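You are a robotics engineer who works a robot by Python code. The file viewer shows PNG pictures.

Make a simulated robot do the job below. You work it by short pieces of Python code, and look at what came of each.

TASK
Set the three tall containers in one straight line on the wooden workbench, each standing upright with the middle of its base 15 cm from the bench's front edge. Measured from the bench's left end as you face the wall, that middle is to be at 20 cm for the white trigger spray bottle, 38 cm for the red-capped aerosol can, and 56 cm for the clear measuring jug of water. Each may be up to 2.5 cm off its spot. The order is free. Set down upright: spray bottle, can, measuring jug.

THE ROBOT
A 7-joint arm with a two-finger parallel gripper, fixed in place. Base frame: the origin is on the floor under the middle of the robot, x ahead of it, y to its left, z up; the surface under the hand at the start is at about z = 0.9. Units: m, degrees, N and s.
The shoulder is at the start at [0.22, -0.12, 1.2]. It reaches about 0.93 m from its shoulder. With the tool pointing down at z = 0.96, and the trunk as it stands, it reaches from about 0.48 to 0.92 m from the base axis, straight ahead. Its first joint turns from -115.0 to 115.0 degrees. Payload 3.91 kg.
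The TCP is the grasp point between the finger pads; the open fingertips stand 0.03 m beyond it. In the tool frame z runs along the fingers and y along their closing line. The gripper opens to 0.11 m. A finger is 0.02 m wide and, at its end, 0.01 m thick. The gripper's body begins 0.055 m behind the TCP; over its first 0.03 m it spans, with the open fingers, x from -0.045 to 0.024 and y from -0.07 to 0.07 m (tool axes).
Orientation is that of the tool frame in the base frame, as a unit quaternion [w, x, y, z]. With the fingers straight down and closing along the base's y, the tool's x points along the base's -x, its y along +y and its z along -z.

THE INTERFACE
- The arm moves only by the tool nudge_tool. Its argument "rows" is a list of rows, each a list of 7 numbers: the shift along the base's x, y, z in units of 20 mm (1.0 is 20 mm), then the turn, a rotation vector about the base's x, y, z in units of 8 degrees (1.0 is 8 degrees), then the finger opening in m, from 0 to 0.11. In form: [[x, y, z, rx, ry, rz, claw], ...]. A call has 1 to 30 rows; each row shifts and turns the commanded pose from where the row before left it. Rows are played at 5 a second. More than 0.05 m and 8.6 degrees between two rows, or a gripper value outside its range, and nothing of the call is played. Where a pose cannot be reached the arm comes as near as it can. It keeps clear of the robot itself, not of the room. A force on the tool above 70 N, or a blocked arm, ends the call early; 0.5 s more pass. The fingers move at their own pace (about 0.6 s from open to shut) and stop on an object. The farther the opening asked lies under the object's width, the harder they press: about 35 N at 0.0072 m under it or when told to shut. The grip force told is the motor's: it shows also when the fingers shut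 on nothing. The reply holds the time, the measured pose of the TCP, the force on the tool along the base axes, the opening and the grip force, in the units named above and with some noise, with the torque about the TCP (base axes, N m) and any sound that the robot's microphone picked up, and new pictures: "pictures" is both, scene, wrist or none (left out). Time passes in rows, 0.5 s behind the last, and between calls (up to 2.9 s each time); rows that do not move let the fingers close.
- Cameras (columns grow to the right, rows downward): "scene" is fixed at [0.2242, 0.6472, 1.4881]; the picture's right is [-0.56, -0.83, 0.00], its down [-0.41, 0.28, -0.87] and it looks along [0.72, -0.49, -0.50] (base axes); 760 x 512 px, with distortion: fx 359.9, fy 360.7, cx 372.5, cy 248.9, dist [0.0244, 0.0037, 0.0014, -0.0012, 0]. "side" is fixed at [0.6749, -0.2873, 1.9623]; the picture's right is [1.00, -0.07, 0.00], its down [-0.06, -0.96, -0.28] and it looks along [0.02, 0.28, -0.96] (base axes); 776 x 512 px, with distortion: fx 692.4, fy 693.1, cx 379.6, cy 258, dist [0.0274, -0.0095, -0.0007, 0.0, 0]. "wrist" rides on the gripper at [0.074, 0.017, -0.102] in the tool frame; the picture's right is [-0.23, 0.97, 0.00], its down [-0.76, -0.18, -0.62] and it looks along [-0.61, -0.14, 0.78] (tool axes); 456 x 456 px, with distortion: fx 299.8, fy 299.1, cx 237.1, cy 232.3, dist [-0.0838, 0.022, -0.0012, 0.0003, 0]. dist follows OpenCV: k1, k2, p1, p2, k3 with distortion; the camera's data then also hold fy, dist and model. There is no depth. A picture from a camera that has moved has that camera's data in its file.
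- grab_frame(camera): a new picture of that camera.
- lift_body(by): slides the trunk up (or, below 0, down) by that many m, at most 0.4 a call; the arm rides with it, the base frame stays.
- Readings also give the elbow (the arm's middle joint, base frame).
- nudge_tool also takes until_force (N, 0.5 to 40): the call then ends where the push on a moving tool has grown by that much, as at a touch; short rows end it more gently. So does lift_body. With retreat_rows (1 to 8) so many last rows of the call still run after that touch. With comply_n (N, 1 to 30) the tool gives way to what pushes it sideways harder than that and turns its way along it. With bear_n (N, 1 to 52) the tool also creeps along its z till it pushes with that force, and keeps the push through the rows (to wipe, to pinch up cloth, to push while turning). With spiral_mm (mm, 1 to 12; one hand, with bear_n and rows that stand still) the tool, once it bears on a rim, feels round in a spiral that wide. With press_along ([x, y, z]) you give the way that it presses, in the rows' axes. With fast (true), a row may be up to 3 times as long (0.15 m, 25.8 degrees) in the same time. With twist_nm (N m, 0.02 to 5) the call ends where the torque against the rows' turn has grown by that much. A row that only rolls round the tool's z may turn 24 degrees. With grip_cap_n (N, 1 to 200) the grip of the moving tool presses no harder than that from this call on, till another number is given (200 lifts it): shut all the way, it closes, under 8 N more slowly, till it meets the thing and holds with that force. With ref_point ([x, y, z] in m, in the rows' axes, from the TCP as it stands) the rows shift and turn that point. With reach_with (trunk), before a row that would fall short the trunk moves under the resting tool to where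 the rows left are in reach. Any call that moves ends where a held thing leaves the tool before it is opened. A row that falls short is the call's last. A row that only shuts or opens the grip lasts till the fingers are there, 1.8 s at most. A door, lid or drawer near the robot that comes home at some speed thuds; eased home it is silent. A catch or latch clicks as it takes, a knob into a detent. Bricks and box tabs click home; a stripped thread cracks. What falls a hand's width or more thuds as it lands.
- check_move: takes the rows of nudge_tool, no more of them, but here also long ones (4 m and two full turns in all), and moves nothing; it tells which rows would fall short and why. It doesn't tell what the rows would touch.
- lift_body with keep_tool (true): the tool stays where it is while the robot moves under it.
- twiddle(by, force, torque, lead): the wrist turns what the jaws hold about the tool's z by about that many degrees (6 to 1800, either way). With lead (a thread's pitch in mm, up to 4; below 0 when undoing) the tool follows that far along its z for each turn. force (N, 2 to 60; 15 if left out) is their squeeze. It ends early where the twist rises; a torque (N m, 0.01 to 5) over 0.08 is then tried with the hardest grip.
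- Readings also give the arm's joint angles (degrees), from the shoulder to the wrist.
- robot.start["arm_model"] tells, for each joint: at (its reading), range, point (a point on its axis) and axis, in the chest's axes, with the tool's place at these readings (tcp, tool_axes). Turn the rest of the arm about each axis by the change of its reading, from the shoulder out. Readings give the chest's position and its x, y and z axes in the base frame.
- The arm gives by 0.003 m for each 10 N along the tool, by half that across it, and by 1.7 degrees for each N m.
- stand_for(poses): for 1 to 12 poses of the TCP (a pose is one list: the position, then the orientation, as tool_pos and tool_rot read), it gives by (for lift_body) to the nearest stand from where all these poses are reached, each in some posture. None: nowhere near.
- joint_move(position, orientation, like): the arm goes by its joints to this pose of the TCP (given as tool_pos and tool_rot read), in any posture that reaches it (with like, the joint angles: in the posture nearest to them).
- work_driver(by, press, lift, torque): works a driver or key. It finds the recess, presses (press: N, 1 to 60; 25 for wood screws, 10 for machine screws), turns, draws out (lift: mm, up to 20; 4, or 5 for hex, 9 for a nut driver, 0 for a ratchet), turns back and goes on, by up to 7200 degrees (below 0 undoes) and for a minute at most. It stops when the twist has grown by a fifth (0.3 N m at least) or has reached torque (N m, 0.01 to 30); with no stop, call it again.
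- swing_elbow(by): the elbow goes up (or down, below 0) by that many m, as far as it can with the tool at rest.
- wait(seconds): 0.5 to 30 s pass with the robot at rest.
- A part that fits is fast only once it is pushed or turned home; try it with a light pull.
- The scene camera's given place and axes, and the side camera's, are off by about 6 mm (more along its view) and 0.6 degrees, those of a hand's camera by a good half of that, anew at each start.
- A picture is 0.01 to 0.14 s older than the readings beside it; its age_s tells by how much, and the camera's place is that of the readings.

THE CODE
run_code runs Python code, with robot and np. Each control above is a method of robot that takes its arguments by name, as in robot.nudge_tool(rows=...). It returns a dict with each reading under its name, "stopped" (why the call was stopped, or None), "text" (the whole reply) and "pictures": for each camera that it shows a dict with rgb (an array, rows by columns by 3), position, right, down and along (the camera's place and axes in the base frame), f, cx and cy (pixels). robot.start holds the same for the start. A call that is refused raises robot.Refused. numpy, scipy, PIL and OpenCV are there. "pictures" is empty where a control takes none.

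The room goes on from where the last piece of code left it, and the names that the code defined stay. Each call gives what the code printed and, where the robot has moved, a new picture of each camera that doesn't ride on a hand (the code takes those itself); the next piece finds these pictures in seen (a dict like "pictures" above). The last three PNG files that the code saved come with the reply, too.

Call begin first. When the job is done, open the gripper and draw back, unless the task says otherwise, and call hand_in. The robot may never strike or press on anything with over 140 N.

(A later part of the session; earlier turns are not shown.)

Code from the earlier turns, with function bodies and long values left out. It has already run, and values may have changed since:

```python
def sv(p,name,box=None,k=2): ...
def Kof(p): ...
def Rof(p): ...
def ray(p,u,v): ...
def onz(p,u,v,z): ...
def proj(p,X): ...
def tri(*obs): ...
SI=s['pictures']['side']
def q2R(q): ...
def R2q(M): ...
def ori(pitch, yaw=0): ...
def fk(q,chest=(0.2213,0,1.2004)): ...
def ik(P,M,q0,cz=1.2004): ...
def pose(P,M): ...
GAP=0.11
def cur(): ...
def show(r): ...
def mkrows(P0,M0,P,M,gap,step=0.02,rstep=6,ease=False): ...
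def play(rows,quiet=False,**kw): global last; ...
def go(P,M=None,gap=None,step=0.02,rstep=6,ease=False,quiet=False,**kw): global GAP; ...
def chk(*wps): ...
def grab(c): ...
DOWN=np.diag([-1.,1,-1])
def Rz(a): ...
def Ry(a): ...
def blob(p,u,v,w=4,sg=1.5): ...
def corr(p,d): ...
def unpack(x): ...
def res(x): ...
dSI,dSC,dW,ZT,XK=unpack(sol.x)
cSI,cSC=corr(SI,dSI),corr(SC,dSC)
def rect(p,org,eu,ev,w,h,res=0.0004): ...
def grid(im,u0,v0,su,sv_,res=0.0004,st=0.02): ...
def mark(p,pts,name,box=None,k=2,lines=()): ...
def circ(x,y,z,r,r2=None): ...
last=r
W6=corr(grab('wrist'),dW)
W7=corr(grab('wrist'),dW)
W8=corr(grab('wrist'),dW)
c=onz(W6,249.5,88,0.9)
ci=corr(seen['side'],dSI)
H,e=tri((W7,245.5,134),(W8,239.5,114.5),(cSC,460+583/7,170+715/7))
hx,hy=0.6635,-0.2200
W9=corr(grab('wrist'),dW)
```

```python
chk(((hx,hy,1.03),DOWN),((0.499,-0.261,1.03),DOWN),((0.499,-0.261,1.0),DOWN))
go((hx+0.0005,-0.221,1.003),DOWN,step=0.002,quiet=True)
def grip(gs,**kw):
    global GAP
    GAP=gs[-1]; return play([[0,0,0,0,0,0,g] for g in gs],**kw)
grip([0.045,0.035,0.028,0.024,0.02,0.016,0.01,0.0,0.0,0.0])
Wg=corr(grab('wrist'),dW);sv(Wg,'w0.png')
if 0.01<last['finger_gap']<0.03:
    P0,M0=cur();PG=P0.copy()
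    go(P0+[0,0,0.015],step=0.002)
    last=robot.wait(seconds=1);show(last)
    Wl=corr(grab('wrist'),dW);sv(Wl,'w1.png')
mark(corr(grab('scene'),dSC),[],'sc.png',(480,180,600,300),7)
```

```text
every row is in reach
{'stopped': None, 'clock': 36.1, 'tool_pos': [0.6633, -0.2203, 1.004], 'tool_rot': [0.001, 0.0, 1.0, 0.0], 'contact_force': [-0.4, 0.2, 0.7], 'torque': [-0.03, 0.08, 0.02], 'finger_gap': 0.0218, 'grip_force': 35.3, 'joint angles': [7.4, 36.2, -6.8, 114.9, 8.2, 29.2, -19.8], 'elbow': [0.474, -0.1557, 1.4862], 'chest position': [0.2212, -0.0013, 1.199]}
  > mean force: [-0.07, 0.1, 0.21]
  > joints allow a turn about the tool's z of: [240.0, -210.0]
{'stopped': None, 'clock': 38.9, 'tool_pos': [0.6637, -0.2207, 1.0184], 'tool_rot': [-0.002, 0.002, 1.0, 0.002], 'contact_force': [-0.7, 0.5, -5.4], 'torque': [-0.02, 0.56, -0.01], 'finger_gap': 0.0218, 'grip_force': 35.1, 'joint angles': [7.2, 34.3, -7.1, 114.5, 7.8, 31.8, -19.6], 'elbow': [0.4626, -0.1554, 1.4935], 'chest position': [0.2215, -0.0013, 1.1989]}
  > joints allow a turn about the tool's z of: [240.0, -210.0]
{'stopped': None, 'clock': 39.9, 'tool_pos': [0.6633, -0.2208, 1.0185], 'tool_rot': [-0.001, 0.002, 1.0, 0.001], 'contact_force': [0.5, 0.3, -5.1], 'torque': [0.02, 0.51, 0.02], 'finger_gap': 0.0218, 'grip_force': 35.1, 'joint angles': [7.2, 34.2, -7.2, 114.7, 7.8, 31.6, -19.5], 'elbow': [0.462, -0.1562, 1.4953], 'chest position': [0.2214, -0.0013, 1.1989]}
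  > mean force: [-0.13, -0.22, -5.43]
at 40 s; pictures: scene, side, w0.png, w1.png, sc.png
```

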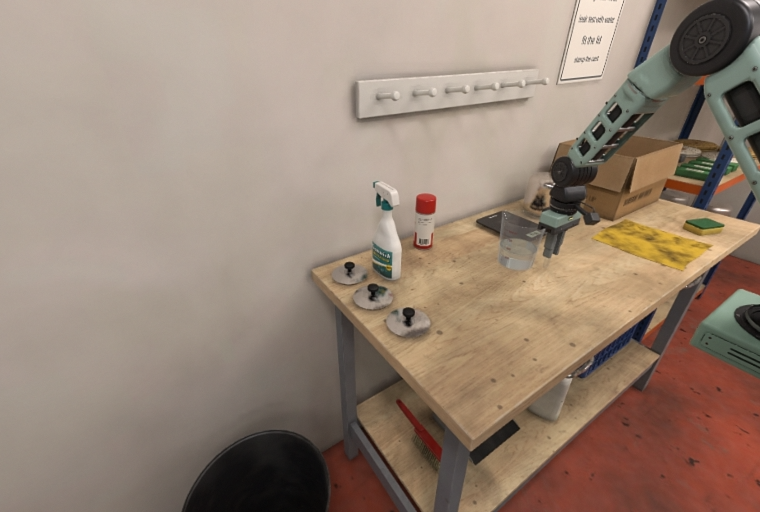

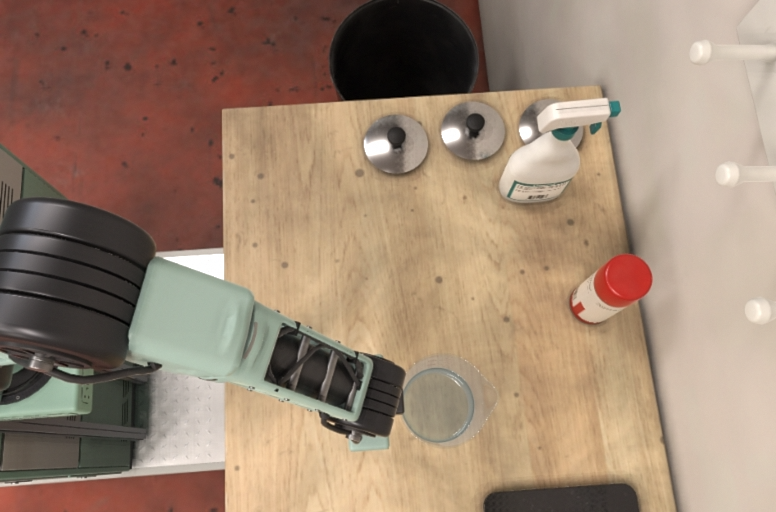

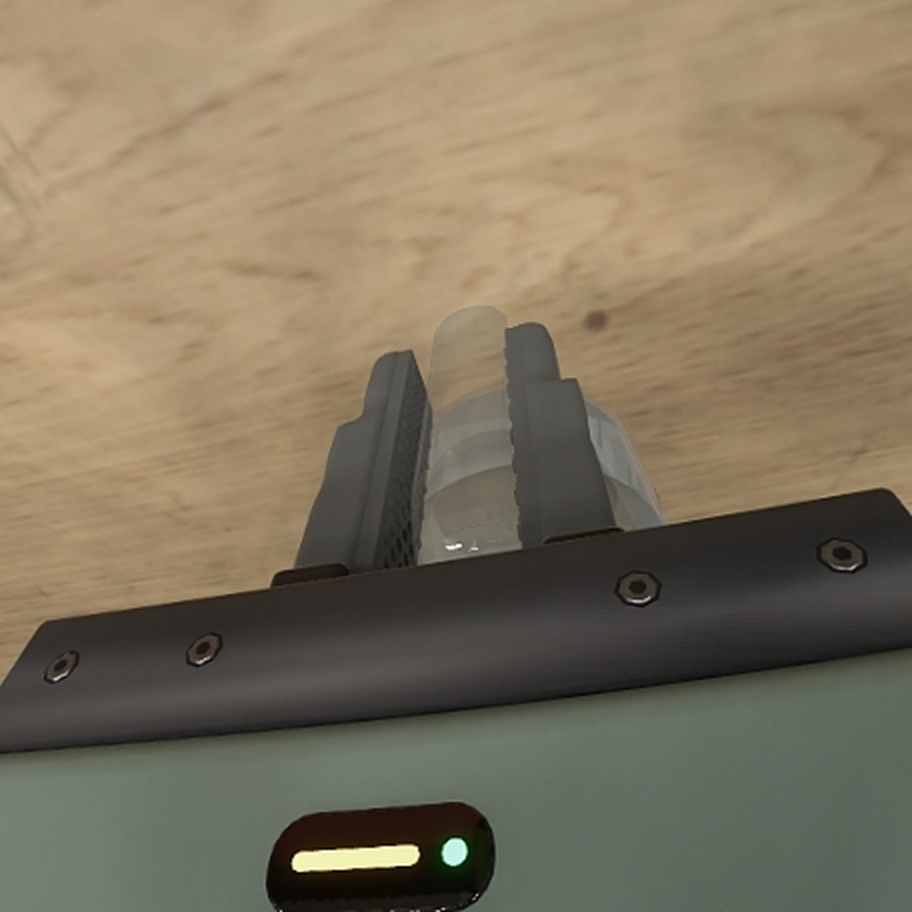

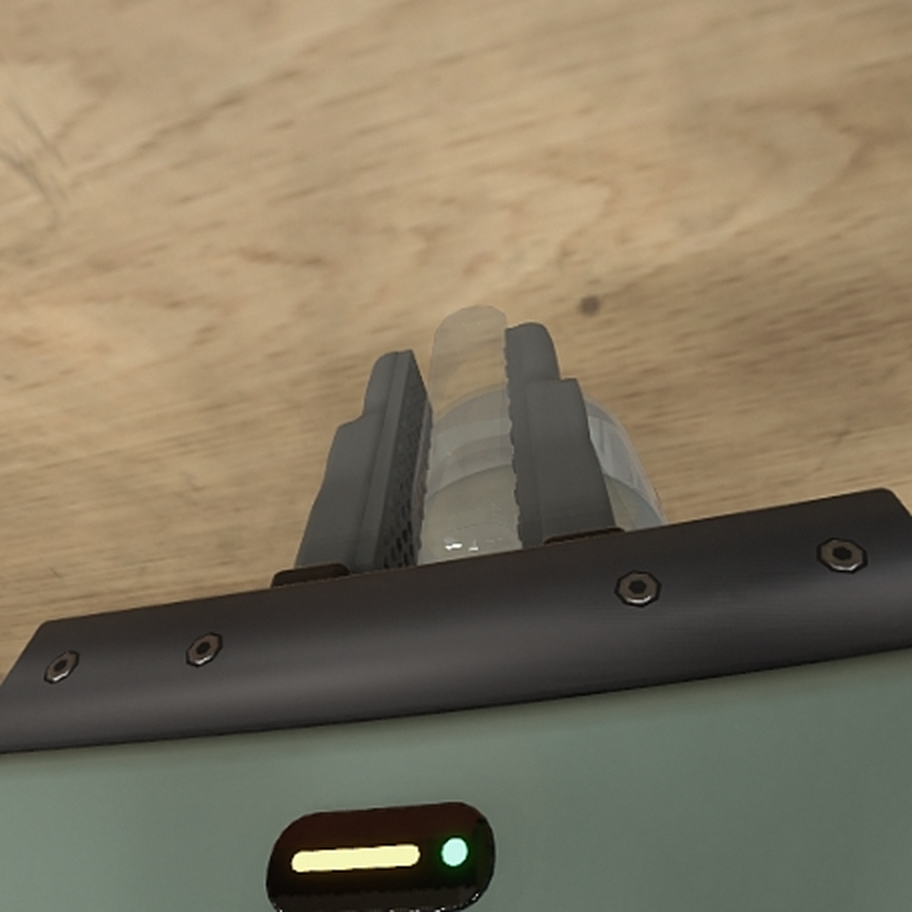

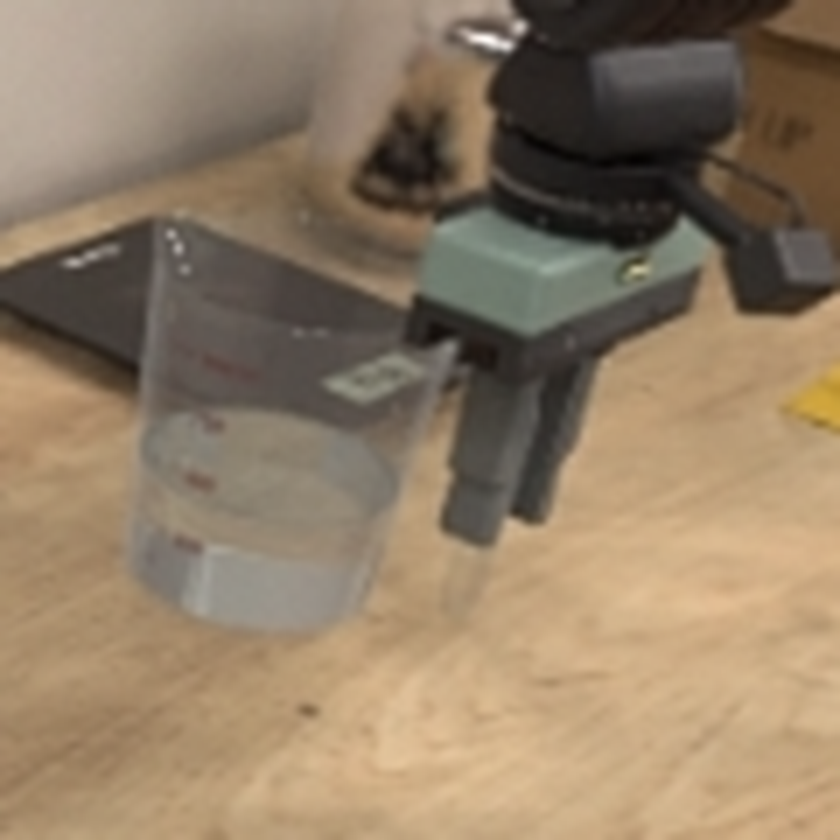

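```python
TX=0.596; TY=dict(b=0.299-0.20,c=0.299-0.38,j=0.299-0.56)
go((0.6633,-0.2208,1.028),DOWN,step=0.003,quiet=True)
go((TX-0.097,TY['j']+0.001,1.028),DOWN,step=0.0095,ease=True)
last=robot.wait(seconds=1);show(last)
Wl=corr(grab('wrist'),dW);sv(Wl,'w1.png')
mark(corr(grab('scene'),dSC),[],'sc.png',(500,190,660,330),6,lines=[circ(TX,TY['j'],0.897,0.046),circ(TX,TY['j'],0.921,0.046)])
```

```text
{'stopped': None, 'clock': 47.1, 'tool_pos': [0.501, -0.2615, 1.03], 'tool_rot': [0.001, -0.002, 1.0, 0.0], 'contact_force': [-0.3, -0.4, -6.3], 'torque': [-0.02, 0.55, -0.02], 'finger_gap': 0.0218, 'grip_force': 35.3, 'joint angles': [21.1, 20.5, -6.1, 141.2, 6.7, 18.4, -33.5], 'elbow': [0.3764, -0.1845, 1.5428], 'chest position': [0.2211, -0.0014, 1.199]}
  > joints allow a turn about the tool's z of: [270.0, -210.0]
{'stopped': None, 'clock': 48.1, 'tool_pos': [0.5011, -0.2615, 1.03], 'tool_rot': [0.0, -0.002, 1.0, 0.0], 'contact_force': [0.1, 0.2, -5.9], 'torque': [0.02, 0.55, 0.02], 'finger_gap': 0.0218, 'grip_force': 35.3, 'joint angles': [21.1, 20.5, -6.1, 141.2, 6.7, 18.4, -33.5], 'elbow': [0.3803, -0.186, 1.5429], 'chest position': [0.2211, -0.0014, 1.199]}
  > mean force: [-0.09, -0.05, -5.5]
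at 48 s; pictures: scene, side, w1.png, sc.png
```

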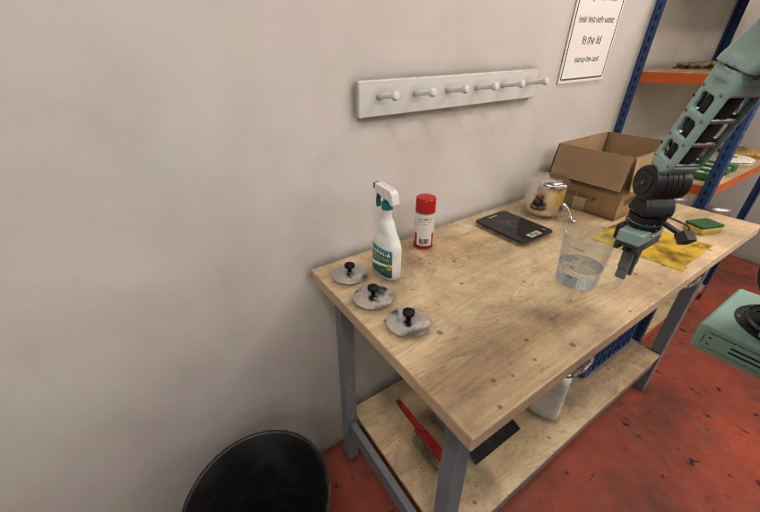

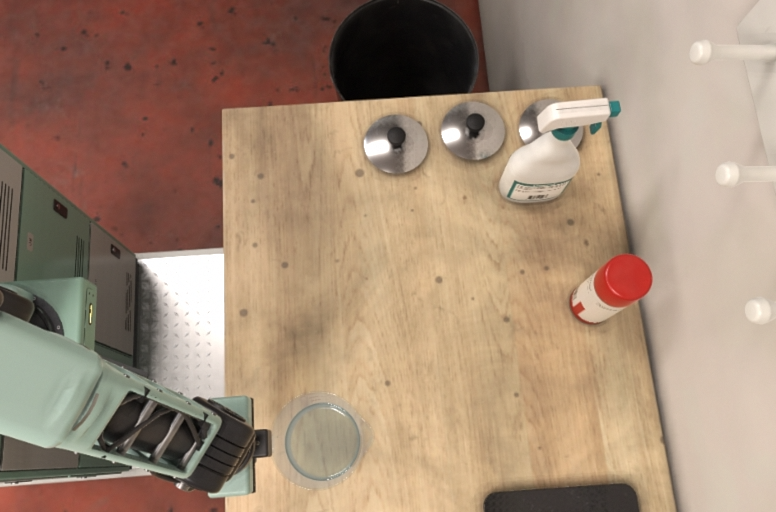

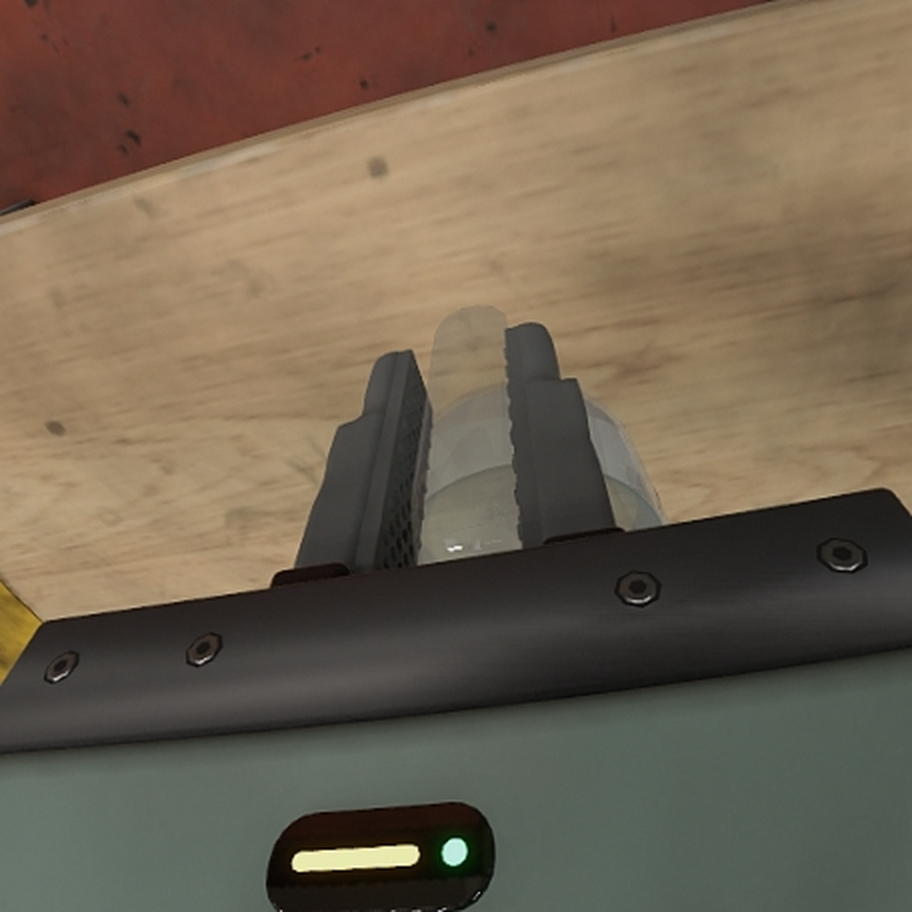

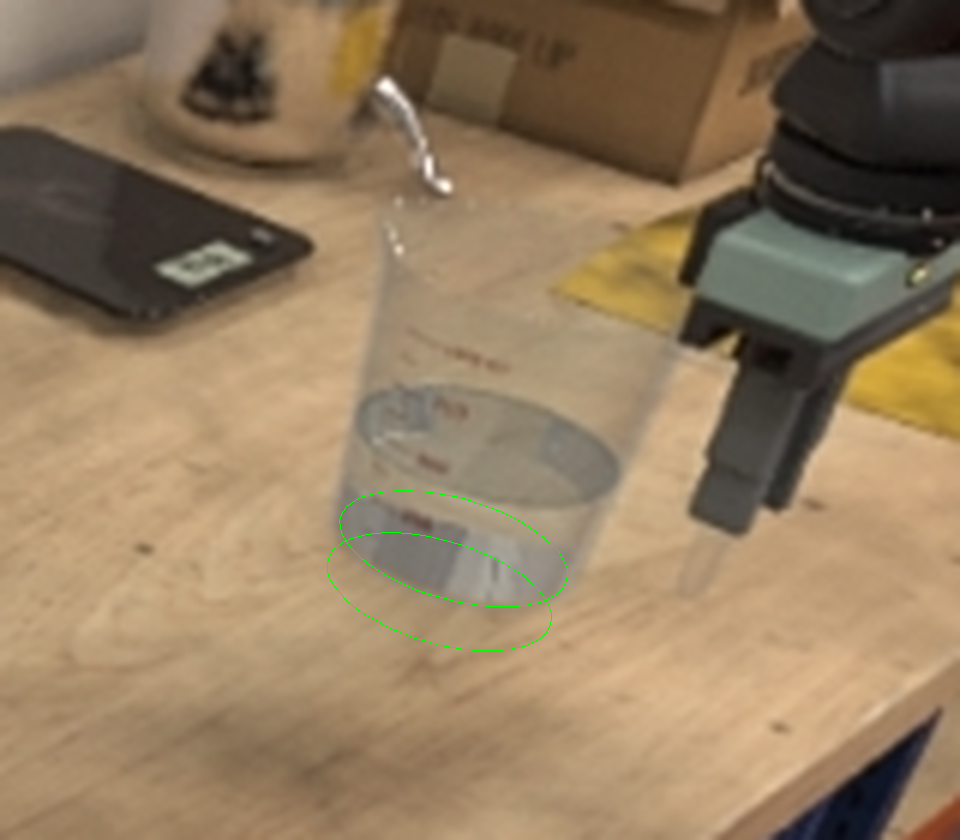

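```python
go((0.5,-0.2605,1.011),DOWN,step=0.003,quiet=True,until_force=4)
go((0.5,-0.2605,1.000),DOWN,step=0.0007,until_force=4)
last=robot.wait(seconds=1);show(last)
```

```text
{'stopped': "stopped in row 15: the force on the tool changed by as much as was asked; the commanded pose now lies on the row's line, as far along as the tool got", 'clock': 53.4, 'tool_pos': [0.5001, -0.2599, 1.0033], 'tool_rot': [0.004, 0.001, 1.0, 0.0], 'contact_force': [0.4, -0.5, -4.5], 'torque': [0.04, 0.39, 0.02], 'finger_gap': 0.0218, 'grip_force': 34.8, 'joint angles': [22.9, 25.0, -4.0, 141.8, 8.4, 12.8, -34.7], 'elbow': [0.401, -0.1962, 1.5285], 'chest position': [0.2211, -0.0014, 1.1989]}
  > joints allow a turn about the tool's z of: [270.0, -220.0]
  > stopped in row 15: the force on the tool changed by as much as was asked; the commanded pose now lies on the row's line, as far along as the tool got
{'stopped': None, 'clock': 54.4, 'tool_pos': [0.5, -0.2585, 1.0034], 'tool_rot': [0.001, 0.002, 1.0, -0.001], 'contact_force': [-1.1, 0.0, -4.3], 'torque': [0.08, 0.35, -0.03], 'finger_gap': 0.0218, 'grip_force': 35.2, 'joint angles': [22.2, 25.0, -4.7, 141.7, 8.1, 13.3, -34.2], 'elbow': [0.3971, -0.1959, 1.5309], 'chest position': [0.2211, -0.0014, 1.199]}
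  > mean force: [-0.1, 0.0, -4.28]
at 54 s; pictures: scene, side
```

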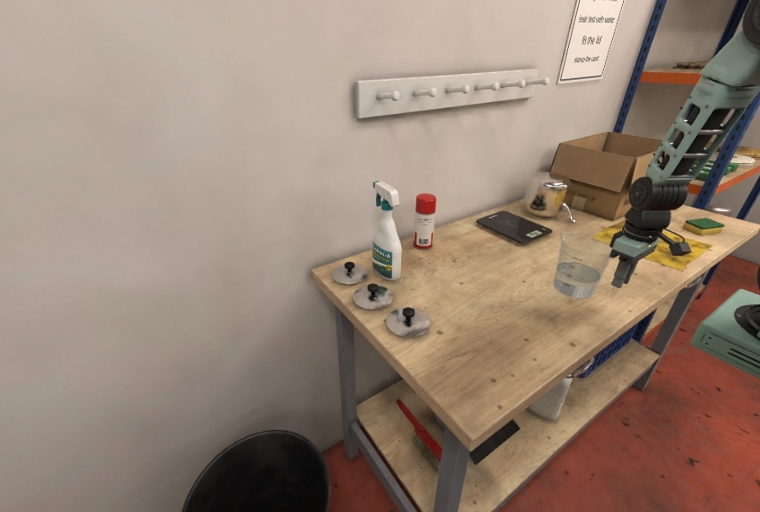

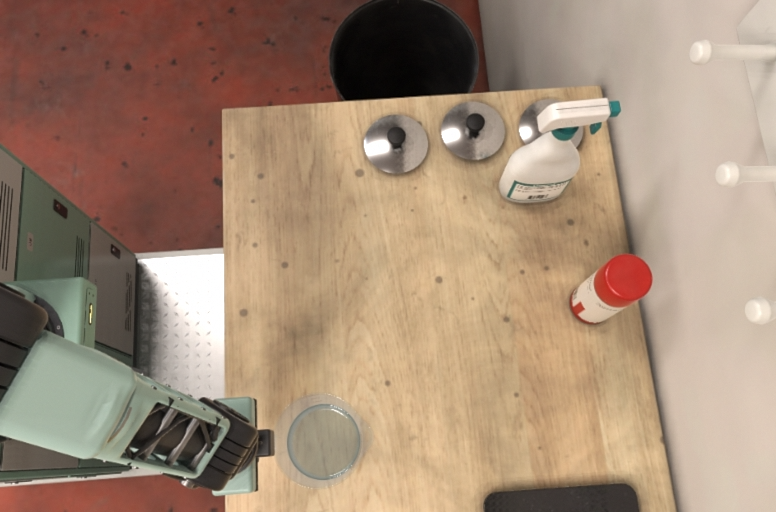

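```python
def settle(maxn=8,thr=-0.8,dz=0.0005):
    global last
    for i in range(maxn):
        r=play([[0,0,-dz/0.02,0,0,0,GAP]]+[[0,0,0,0,0,0,GAP]]*4,quiet=True)
        f=r.get('mean force',r['contact_force']);print(r['tool_pos'],f,r['torque'])
        if f[2]>thr: return True
    return False
ok=settle()
if ok:
    grip([0.016,0.02,0.024,0.028,0.034,0.045,0.06,0.06])
    P0,_=cur()
    go((P0[0],P0[1],1.06),DOWN,step=0.005,until_force=5)
    go((P0[0],P0[1],1.16),DOWN,step=0.012)
ci=corr(grab('side'),dSI)
mark(ci,[(TX,TY['j'],0.897)],'si.png',(200,360,420,512),5,lines=[circ(TX,TY['j'],0.897,0.046)])
```

```text
[0.4995, -0.2601, 1.0026] [0.13, 0.68, -2.32] [0.11, 0.3, 0.0]
[0.4994, -0.2601, 1.0026] [0.66, 0.44, -2.03] [0.12, 0.26, 0.04]
[0.4999, -0.2601, 1.0027] [-1.55, -0.54, 0.35] [0.11, 0.39, 0.02]
{'stopped': None, 'clock': 60.9, 'tool_pos': [0.4988, -0.258, 1.0028], 'tool_rot': [0.003, 0.004, 1.0, -0.003], 'contact_force': [0.2, -0.4, -0.4], 'torque': [0.02, 0.01, 0.0], 'finger_gap': 0.06, 'grip_force': 0.0, 'joint angles': [22.1, 25.0, -4.7, 141.9, 8.2, 12.8, -34.0], 'elbow': [0.4005, -0.1978, 1.5279], 'chest position': [0.221, -0.0014, 1.199]}
  > mean force: [0.09, 0.11, -0.94]
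  > joints allow a turn about the tool's z of: [270.0, -220.0]
{'stopped': None, 'clock': 63.8, 'tool_pos': [0.5003, -0.2583, 1.0593], 'tool_rot': [-0.001, -0.003, 1.0, 0.0], 'contact_force': [-0.5, 0.7, 0.4], 'torque': [0.0, 0.0, -0.01], 'finger_gap': 0.06, 'grip_force': 0.0, 'joint angles': [19.1, 15.5, -7.8, 140.3, 4.9, 24.4, -31.4], 'elbow': [0.3498, -0.1723, 1.5539], 'chest position': [0.2209, -0.0013, 1.199]}
  > joints allow a turn about the tool's z of: [270.0, -210.0]
{'stopped': None, 'clock': 66.0, 'tool_pos': [0.498, -0.2576, 1.1612], 'tool_rot': [0.0, -0.003, 1.0, 0.0], 'contact_force': [1.0, 0.4, -0.8], 'torque': [0.0, 0.0, 0.01], 'finger_gap': 0.06, 'grip_force': 0.0, 'joint angles': [17.2, 1.0, -9.2, 134.4, 0.1, 44.6, -26.8], 'elbow': [0.2606, -0.1363, 1.5832], 'chest position': [0.2208, -0.0013, 1.199]}
  > joints allow a turn about the tool's z of: [200.0, -140.0]
at 66 s; pictures: scene, side, si.png
```

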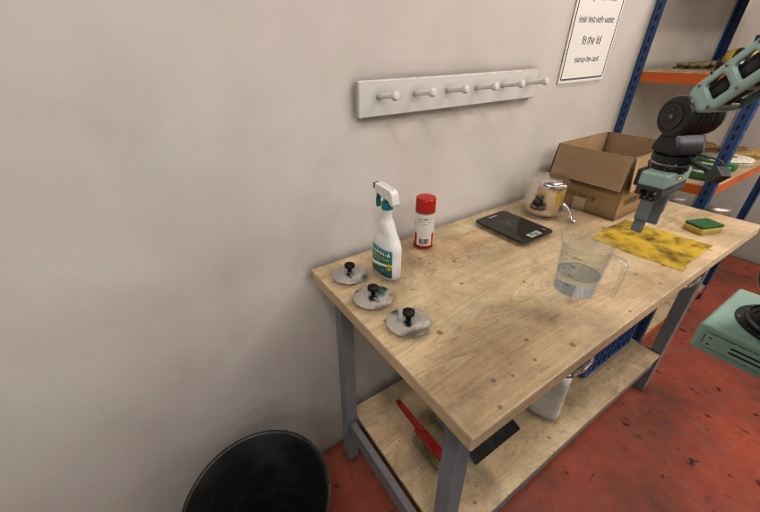

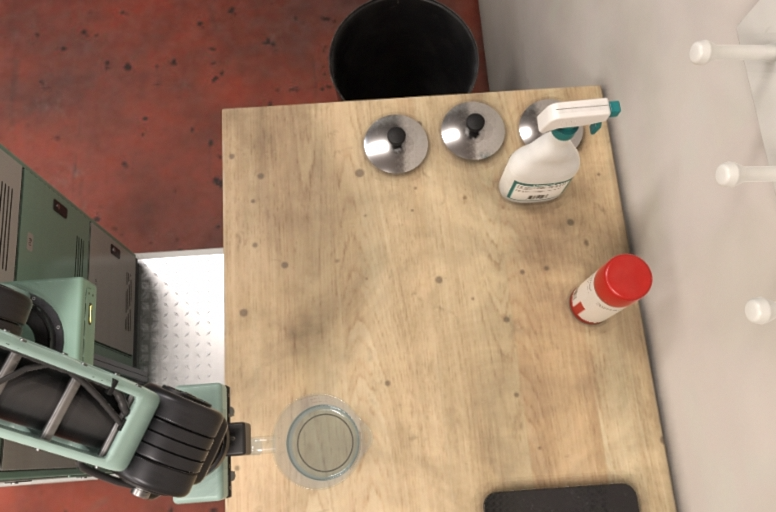

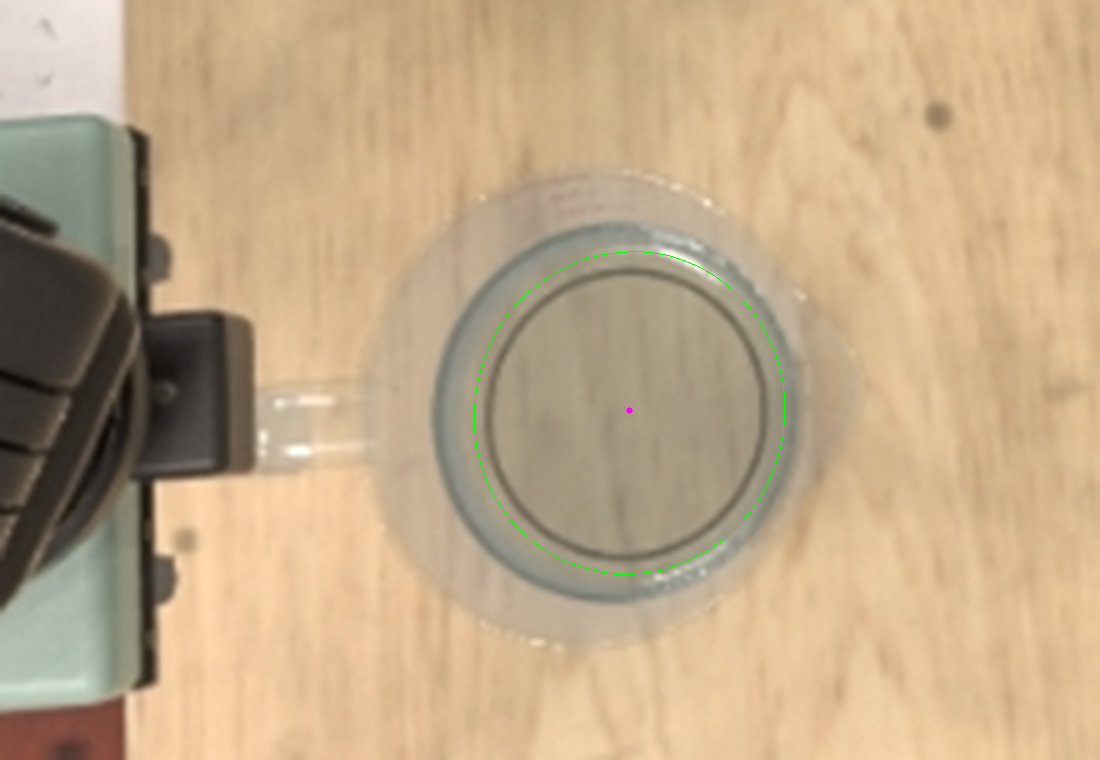

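```python
def ori2(pitch,yaw=0): return ori(pitch,yaw)@Rz(180)
import itertools
for nm,of,q0s in (('cam top',ori,[[0,40,0,90,0,-30,160],[0,40,0,90,0,-30,-160],[0,40,0,90,150,30,0],[0,40,0,90,-150,30,0]]),('cam under',ori2,[[0,40,0,90,0,-30,0]])):
  for name,P,pitch,yaw in [('cpick',(1.018,-0.08,0.98),20,0),('cpick',(1.018,-0.08,0.98),20,-20),('cput',(0.596,-0.081,0.98),20,-45),('cput',(0.596,-0.081,0.98),20,0),('bpick',(0.94,0.12,0.99),20,0),('bput',(0.585,0.099,0.99),20,0)]:
    for q0 in q0s:
        q,e=ik(np.array(P),of(pitch,yaw),q0); print(nm,name,yaw,np.round(q),round(e,2),fk(q)[2][3])
mark(ci,[],'si.png',(480,80,680,340),4,lines=[circ(1.0177,-0.0796,0.897,0.03),circ(1.0177,-0.0796,1.0646,0.03),circ(0.955,0.125,0.897,0.05,0.028),circ(0.955,0.125,1.0,0.05,0.028)])
mark(cSC,[],'sc.png',(340,170,460,300),7,lines=[circ(1.0177,-0.0796,0.897,0.03),circ(1.0177,-0.0796,1.0646,0.03),circ(0.955,0.125,0.897,0.05,0.028),circ(0.955,0.125,1.0,0.05,0.028)])
```

```text
cam top cpick 0 [ -0.  70.   6.  73.   8. -33. 169.] 0.0 [ 0.5921 -0.115   1.2957]
cam top cpick 0 [ -10.   70.  -11.   73.    4.  -32. -172.] 0.0 [ 0.5882 -0.0622  1.2938]
cam top cpick 0 [-39. 111. -97.  72. 164.  37. 121.] 1.07 [0.5242 0.0757 1.0714]
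cam top cpick 0 [  20.   80.   47.   72. -164.   37.  -59.] 1.07 [ 0.5867 -0.2255  1.2432]
cam top cpick -20 [ -7.  72.   5.  67.  48. -40. 145.] 0.0 [ 0.5926 -0.071   1.2803]
cam top cpick -20 [ -33.   83.  -48.   67.   54.  -14. -172.] 0.0 [0.5558 0.065  1.2252]
cam top cpick -20 [-40.  95. -72.  67. 164.   7. 101.] 0.0 [0.5334 0.0978 1.1561]
cam top cpick -20 [ -13.   72.   -5.   67. -128.   35.  -29.] 0.0 [ 0.5874 -0.041   1.2802]
cam top cput -45 [  10.   71.   46.  137.   61. -115.  172.] 1.76 [ 0.5891 -0.1594  1.2991]
cam top cput -45 [ -33.   55.    3.  138.   76.  -75. -167.] 0.0 [0.5008 0.0634 1.3881]
cam top cput -45 [-95.  92. -60. 138. 164.   2. 129.] 0.0 [0.2188 0.2628 1.1716]
cam top cput -45 [ -33.   55.    3.  138. -104.   75.   13.] 0.0 [0.5001 0.0644 1.3881]
cam top cput 0 [107. 155.  47. 147. -22. -69.  36.] 3.9 [ 0.2059 -0.2592  0.8439]
cam top cput 0 [ -14.   65.   -1.  147.   14. -103. -172.] 3.91 [ 0.5728 -0.0339  1.326 ]
cam top cput 0 [ 47.  93.  47. 147. 164. 102. -66.] 3.9 [ 0.5008 -0.3768  1.1518]
cam top cput 0 [ -20.   66.   -5.  147. -164.  102.   14.] 3.9 [ 0.5638 -0.0011  1.3243]
cam top bpick 0 [-20.  66.   7.  82.  35. -44. 155.] 0.0 [0.5602 0.0104 1.3226]
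cam top bpick 0 [ -43.   70.  -30.   82.   34.  -30. -172.] 0.0 [0.5048 0.1183 1.2992]
cam top bpick 0 [-63.  98. -78.  82. 164.  21. 106.] 0.0 [0.4261 0.1986 1.1409]
cam top bpick 0 [ -26.   66.   -2.   82. -144.   41.  -19.] 0.0 [0.5487 0.0362 1.3237]
cam top bput 0 [ -22.   61.   30.  142.   43. -101.  172.] 0.0 [0.5376 0.0265 1.3595]
cam top bput 0 [ -45.   54.    7.  142.   48.  -84. -172.] 0.0 [0.4505 0.118  1.3951]
cam top bput 0 [-112.  101.  -71.  140.  164.   35.  120.] 3.32 [0.1142 0.2396 1.1183]
cam top bput 0 [ -42.   54.   10.  142. -132.   86.    6.] 0.0 [0.4613 0.1085 1.3934]
cam under cpick 0 [ -5.  70.  -1.  73.   6. -33.  -3.] 0.0 [ 0.5908 -0.0912  1.2967]
cam under cpick -20 [-10.  72.  -1.  67.  50. -37. -32.] 0.0 [ 0.5898 -0.0539  1.2809]
cam under cput -45 [-31.  55.   5. 138.  76. -77.  12.] 0.0 [0.5053 0.0568 1.3876]
cam under cput 0 [ 107.  155.   46.  147.  -22.  -69. -144.] 3.9 [ 0.2059 -0.2592  0.8439]
cam under bpick 0 [-25.  66.  -1.  82.  36. -41. -19.] 0.0 [0.5502 0.0329 1.3238]
cam under bput 0 [-41.  54.  11. 142.  47. -87.   5.] 0.0 [0.4673 0.103  1.3923]
at 66 s; pictures: si.png, sc.png
```

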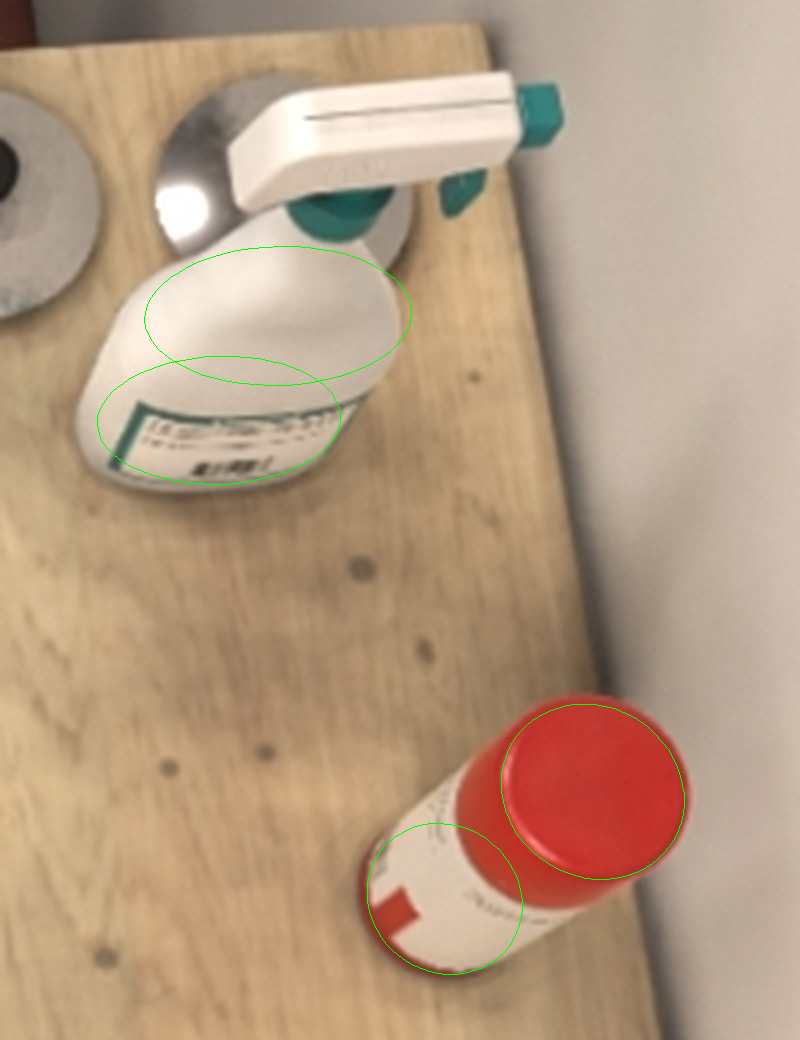

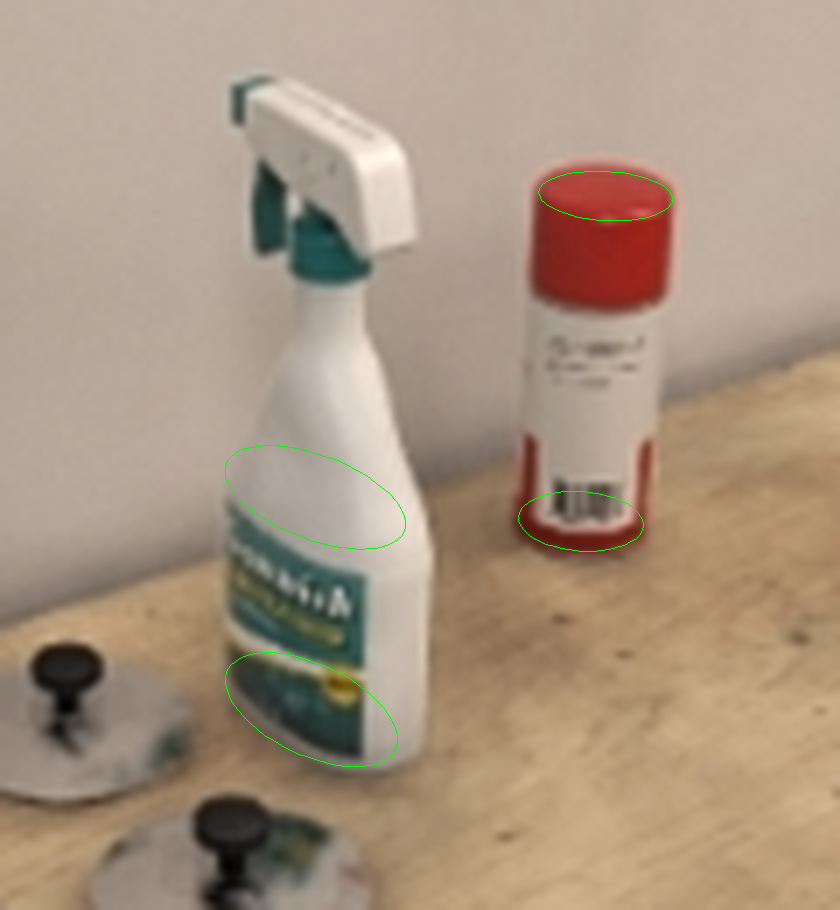

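```python
go((0.52,-0.22,1.27),DOWN,gap=0.11,quiet=True)
go((0.60,-0.02,1.27),DOWN,quiet=True)
Pv=np.array((0.70,-0.06,1.24));Mv=ori(35,-35)
q,e=ik(Pv,Mv,[-25,20,0,110,-110,40,-20]);print(np.round(q),e)
qa=np.array(last['joint angles'])
for t in np.linspace(0,1,6): print(fk(qa+(q-qa)*t)[0])
last=robot.joint_move(position=list(map(float,Pv)),orientation=R2q(Mv),like=list(map(float,q)));show(last)
sv(grab('wrist'),'w.png')
```

```text
[-23.  11.   2. 124. -81.  46. -59.] 2.7169070778465086e-06
[ 0.6004 -0.0179  1.2698]
[ 0.6148 -0.0521  1.2513]
[ 0.6346 -0.0761  1.2432]
[ 0.6577 -0.0861  1.2414]
[ 0.6809 -0.0805  1.2417]
[ 0.7  -0.06  1.24]
{'stopped': None, 'clock': 73.7, 'tool_pos': [0.6997, -0.0591, 1.2403], 'tool_rot': [0.139, 0.847, -0.266, 0.438], 'contact_force': [0.6, -0.7, 0.0], 'torque': [0.0, -0.02, 0.0], 'finger_gap': 0.1099, 'grip_force': 0.1, 'joint angles': [-22.4, 10.6, 2.4, 123.7, -80.3, 46.2, -59.6], 'elbow': [0.3184, -0.0764, 1.5656], 'chest position': [0.2216, -0.0014, 1.1982]}
at 74 s; pictures: scene, side, w.png
```

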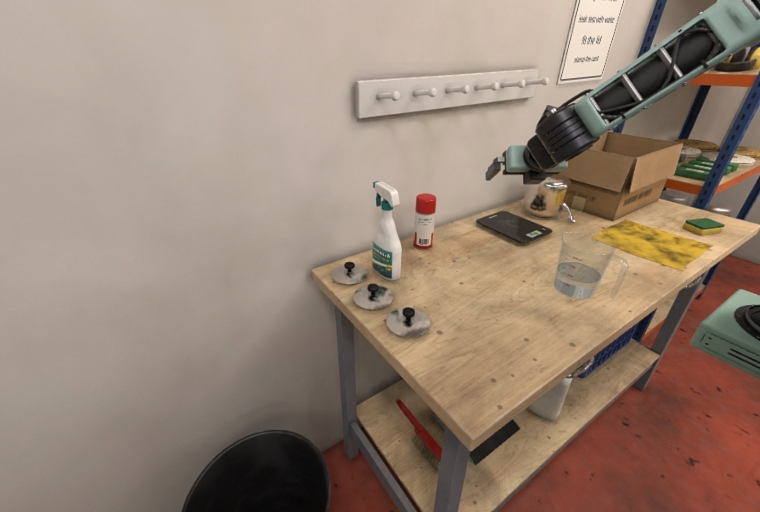

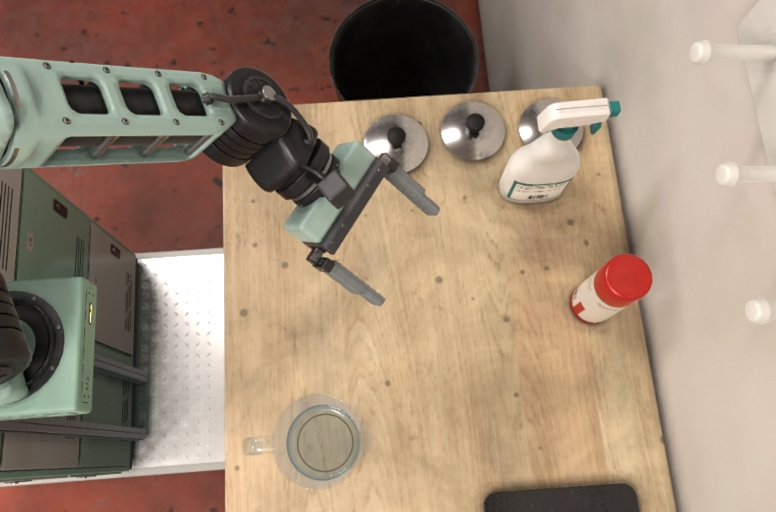

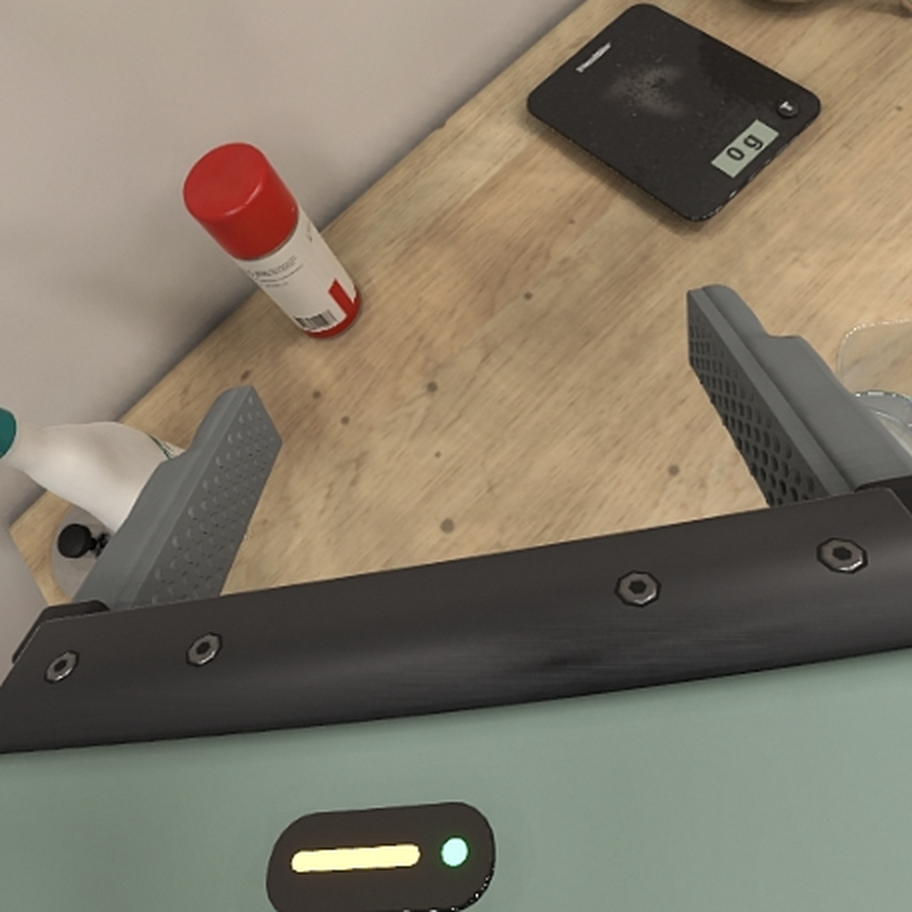

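```python
Wa=corr(grab('wrist'),dW)
C=np.array([1.017,-0.0796,0.975]);Mc=ori(20,-18)
hd=np.array([np.cos(np.radians(-18)),np.sin(np.radians(-18)),0])
Mp=ori(20,-45)
chk((C-0.2*hd+[0,0,0.1],Mc),(C-0.12*hd+[0,0,0.02],Mc),(C,Mc),(C+[0,0,0.04],Mc),((0.8,-0.06,1.02),ori(20,-28)),((TX,TY['c'],1.02),Mp),((TX,TY['c'],0.975),Mp),((TX-0.06,TY['c']+0.06,1.0),Mp))
go(C-0.2*hd+[0,0,0.1],Mc)
go(C-0.12*hd+[0,0,0.02],Mc,step=0.012)
Wb=corr(grab('wrist'),dW)
L=[circ(C[0],C[1],0.897,0.032),circ(C[0],C[1],1.0646,0.032)]
mark(Wa,[],'wa.png',lines=L);mark(Wb,[C],'wb.png',lines=L)
```

```text
every row is in reach
{'stopped': None, 'clock': 76.9, 'tool_pos': [0.8291, -0.0188, 1.0763], 'tool_rot': [0.091, 0.809, -0.129, 0.566], 'contact_force': [-0.3, -0.2, 0.0], 'torque': [0.02, 0.01, 0.01], 'finger_gap': 0.1099, 'grip_force': 0.1, 'joint angles': [-20.8, 44.1, 0.0, 114.2, -133.0, 54.0, -16.8], 'elbow': [0.4936, -0.0179, 1.4465], 'chest position': [0.2219, -0.0013, 1.1982]}
  > joints allow a turn about the tool's z of: [250.0, -220.0]
{'stopped': None, 'clock': 79.5, 'tool_pos': [0.902, -0.0427, 0.9955], 'tool_rot': [0.087, 0.808, -0.128, 0.569], 'contact_force': [-0.4, 1.2, 0.4], 'torque': [-0.02, 0.01, -0.02], 'finger_gap': 0.1099, 'grip_force': 0.0, 'joint angles': [-16.5, 59.2, -1.5, 97.8, -138.9, 51.2, -14.4], 'elbow': [0.5522, -0.0231, 1.3604], 'chest position': [0.222, -0.0013, 1.1981]}
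  > joints allow a turn about the tool's z of: [240.0, -230.0]
at 79 s; pictures: scene, side, wa.png, wb.png
```

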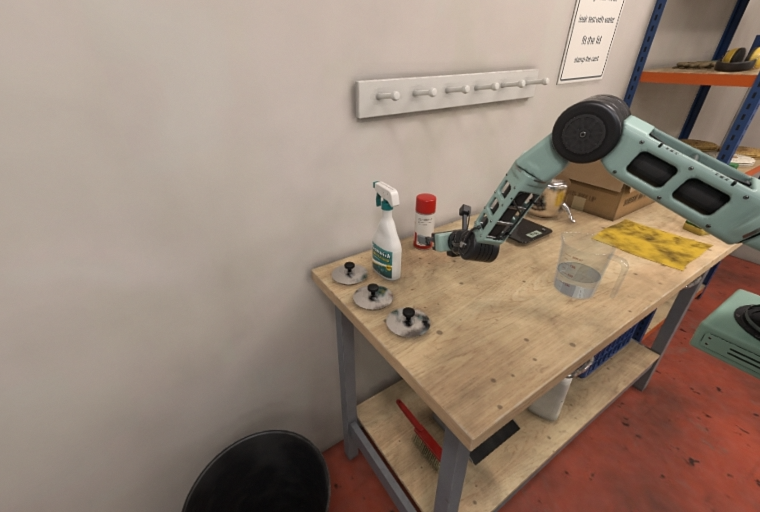

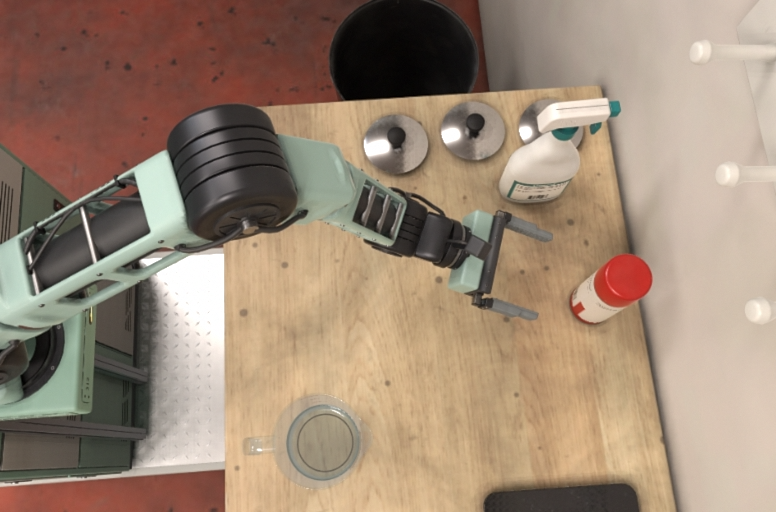

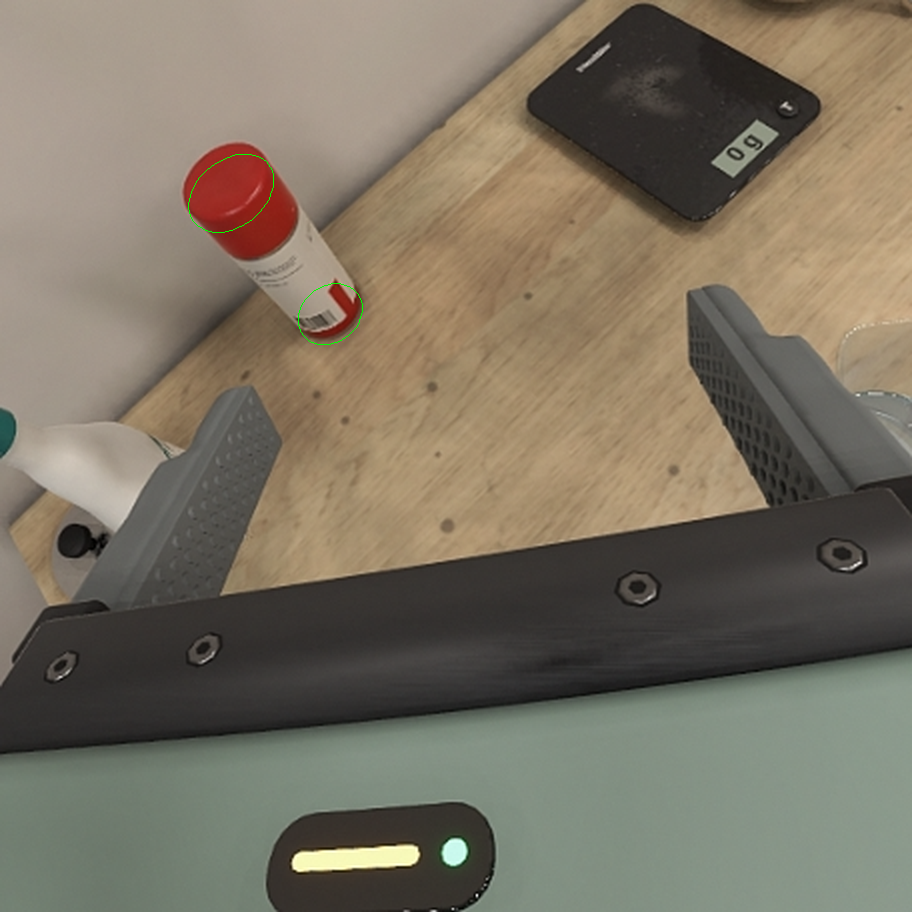

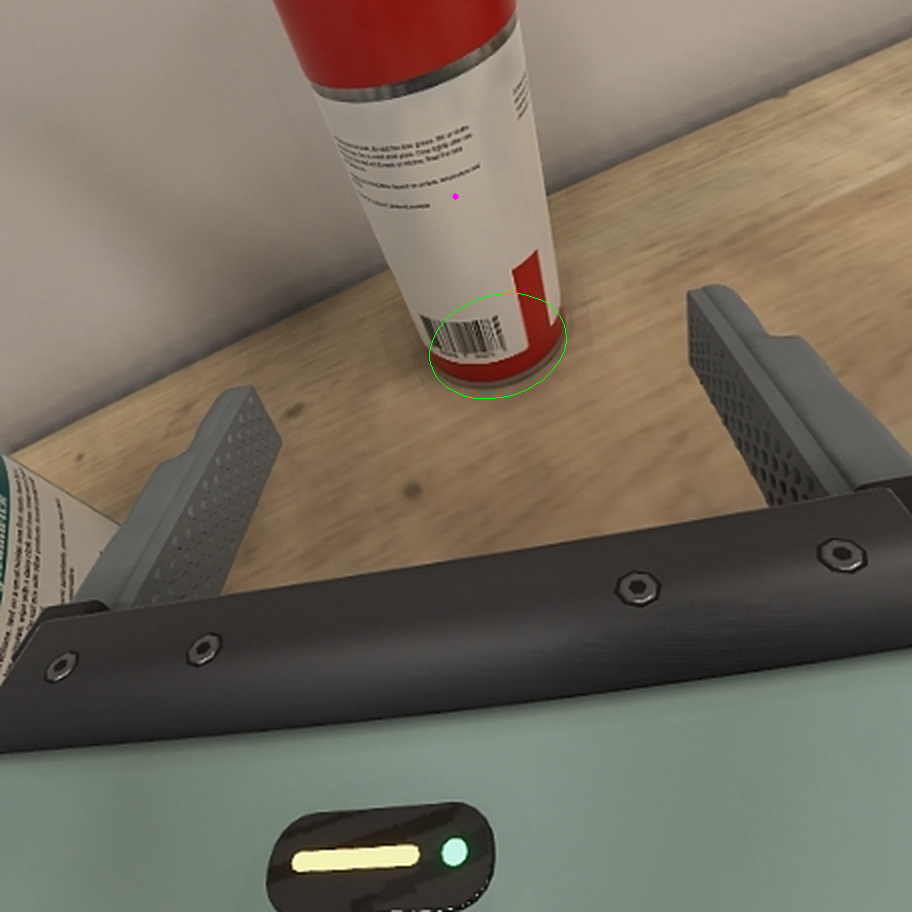

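```python
C=np.array([1.018,-0.080,0.975])
go(C-0.065*hd+[0,0,0.003],Mc,step=0.005,until_force=3)
Wb=corr(grab('wrist'),dW);mark(Wb,[C],'wa.png',lines=L)
def redmask(p):
    a=p['rgb'].astype(int);return (a[...,0]>110)&(a[...,1]<70)&(a[...,2]<70)
def redc(p,box):
    m=redmask(p)[box[1]:box[3],box[0]:box[2]];y,x=np.nonzero(m);return np.array([x.mean()+box[0],y.mean()+box[1]])
r0=redc(SI,(540,220,720,360));r1=redc(grab('side'),(540,220,720,360));print(r0,r1)
if not last['stopped'] and np.linalg.norm(r1-r0)<4:
    go(C,Mc,step=0.005,until_force=3)
Wb=corr(grab('wrist'),dW);mark(Wb,[C],'wb.png',lines=L)
sv(grab('side'),'si.png',(480,180,680,360),5)
```

```text
{'stopped': None, 'clock': 82.4, 'tool_pos': [0.9566, -0.0601, 0.9765], 'tool_rot': [0.091, 0.809, -0.126, 0.567], 'contact_force': [0.5, -0.2, 0.1], 'torque': [-0.01, 0.0, 0.01], 'finger_gap': 0.1099, 'grip_force': 0.1, 'joint angles': [-14.3, 65.8, -3.2, 84.4, -138.0, 44.3, -18.6], 'elbow': [0.571, -0.0286, 1.3211], 'chest position': [0.2221, -0.0014, 1.1981]}
  > joints allow a turn about the tool's z of: [240.0, -230.0]
[621.3695 281.3045] [621.0087 281.34  ]
{'stopped': None, 'clock': 85.4, 'tool_pos': [1.0158, -0.0785, 0.975], 'tool_rot': [0.09, 0.809, -0.129, 0.566], 'contact_force': [-1.1, 0.5, -0.4], 'torque': [0.01, -0.03, 0.0], 'finger_gap': 0.1099, 'grip_force': 0.0, 'joint angles': [-12.3, 71.8, -5.2, 68.6, -132.8, 35.1, -25.8], 'elbow': [0.5874, -0.0406, 1.283], 'chest position': [0.2211, -0.0005, 1.1979]}
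  > joints allow a turn about the tool's z of: [250.0, -230.0]
at 85 s; pictures: scene, side, wa.png, wb.png, si.png
```

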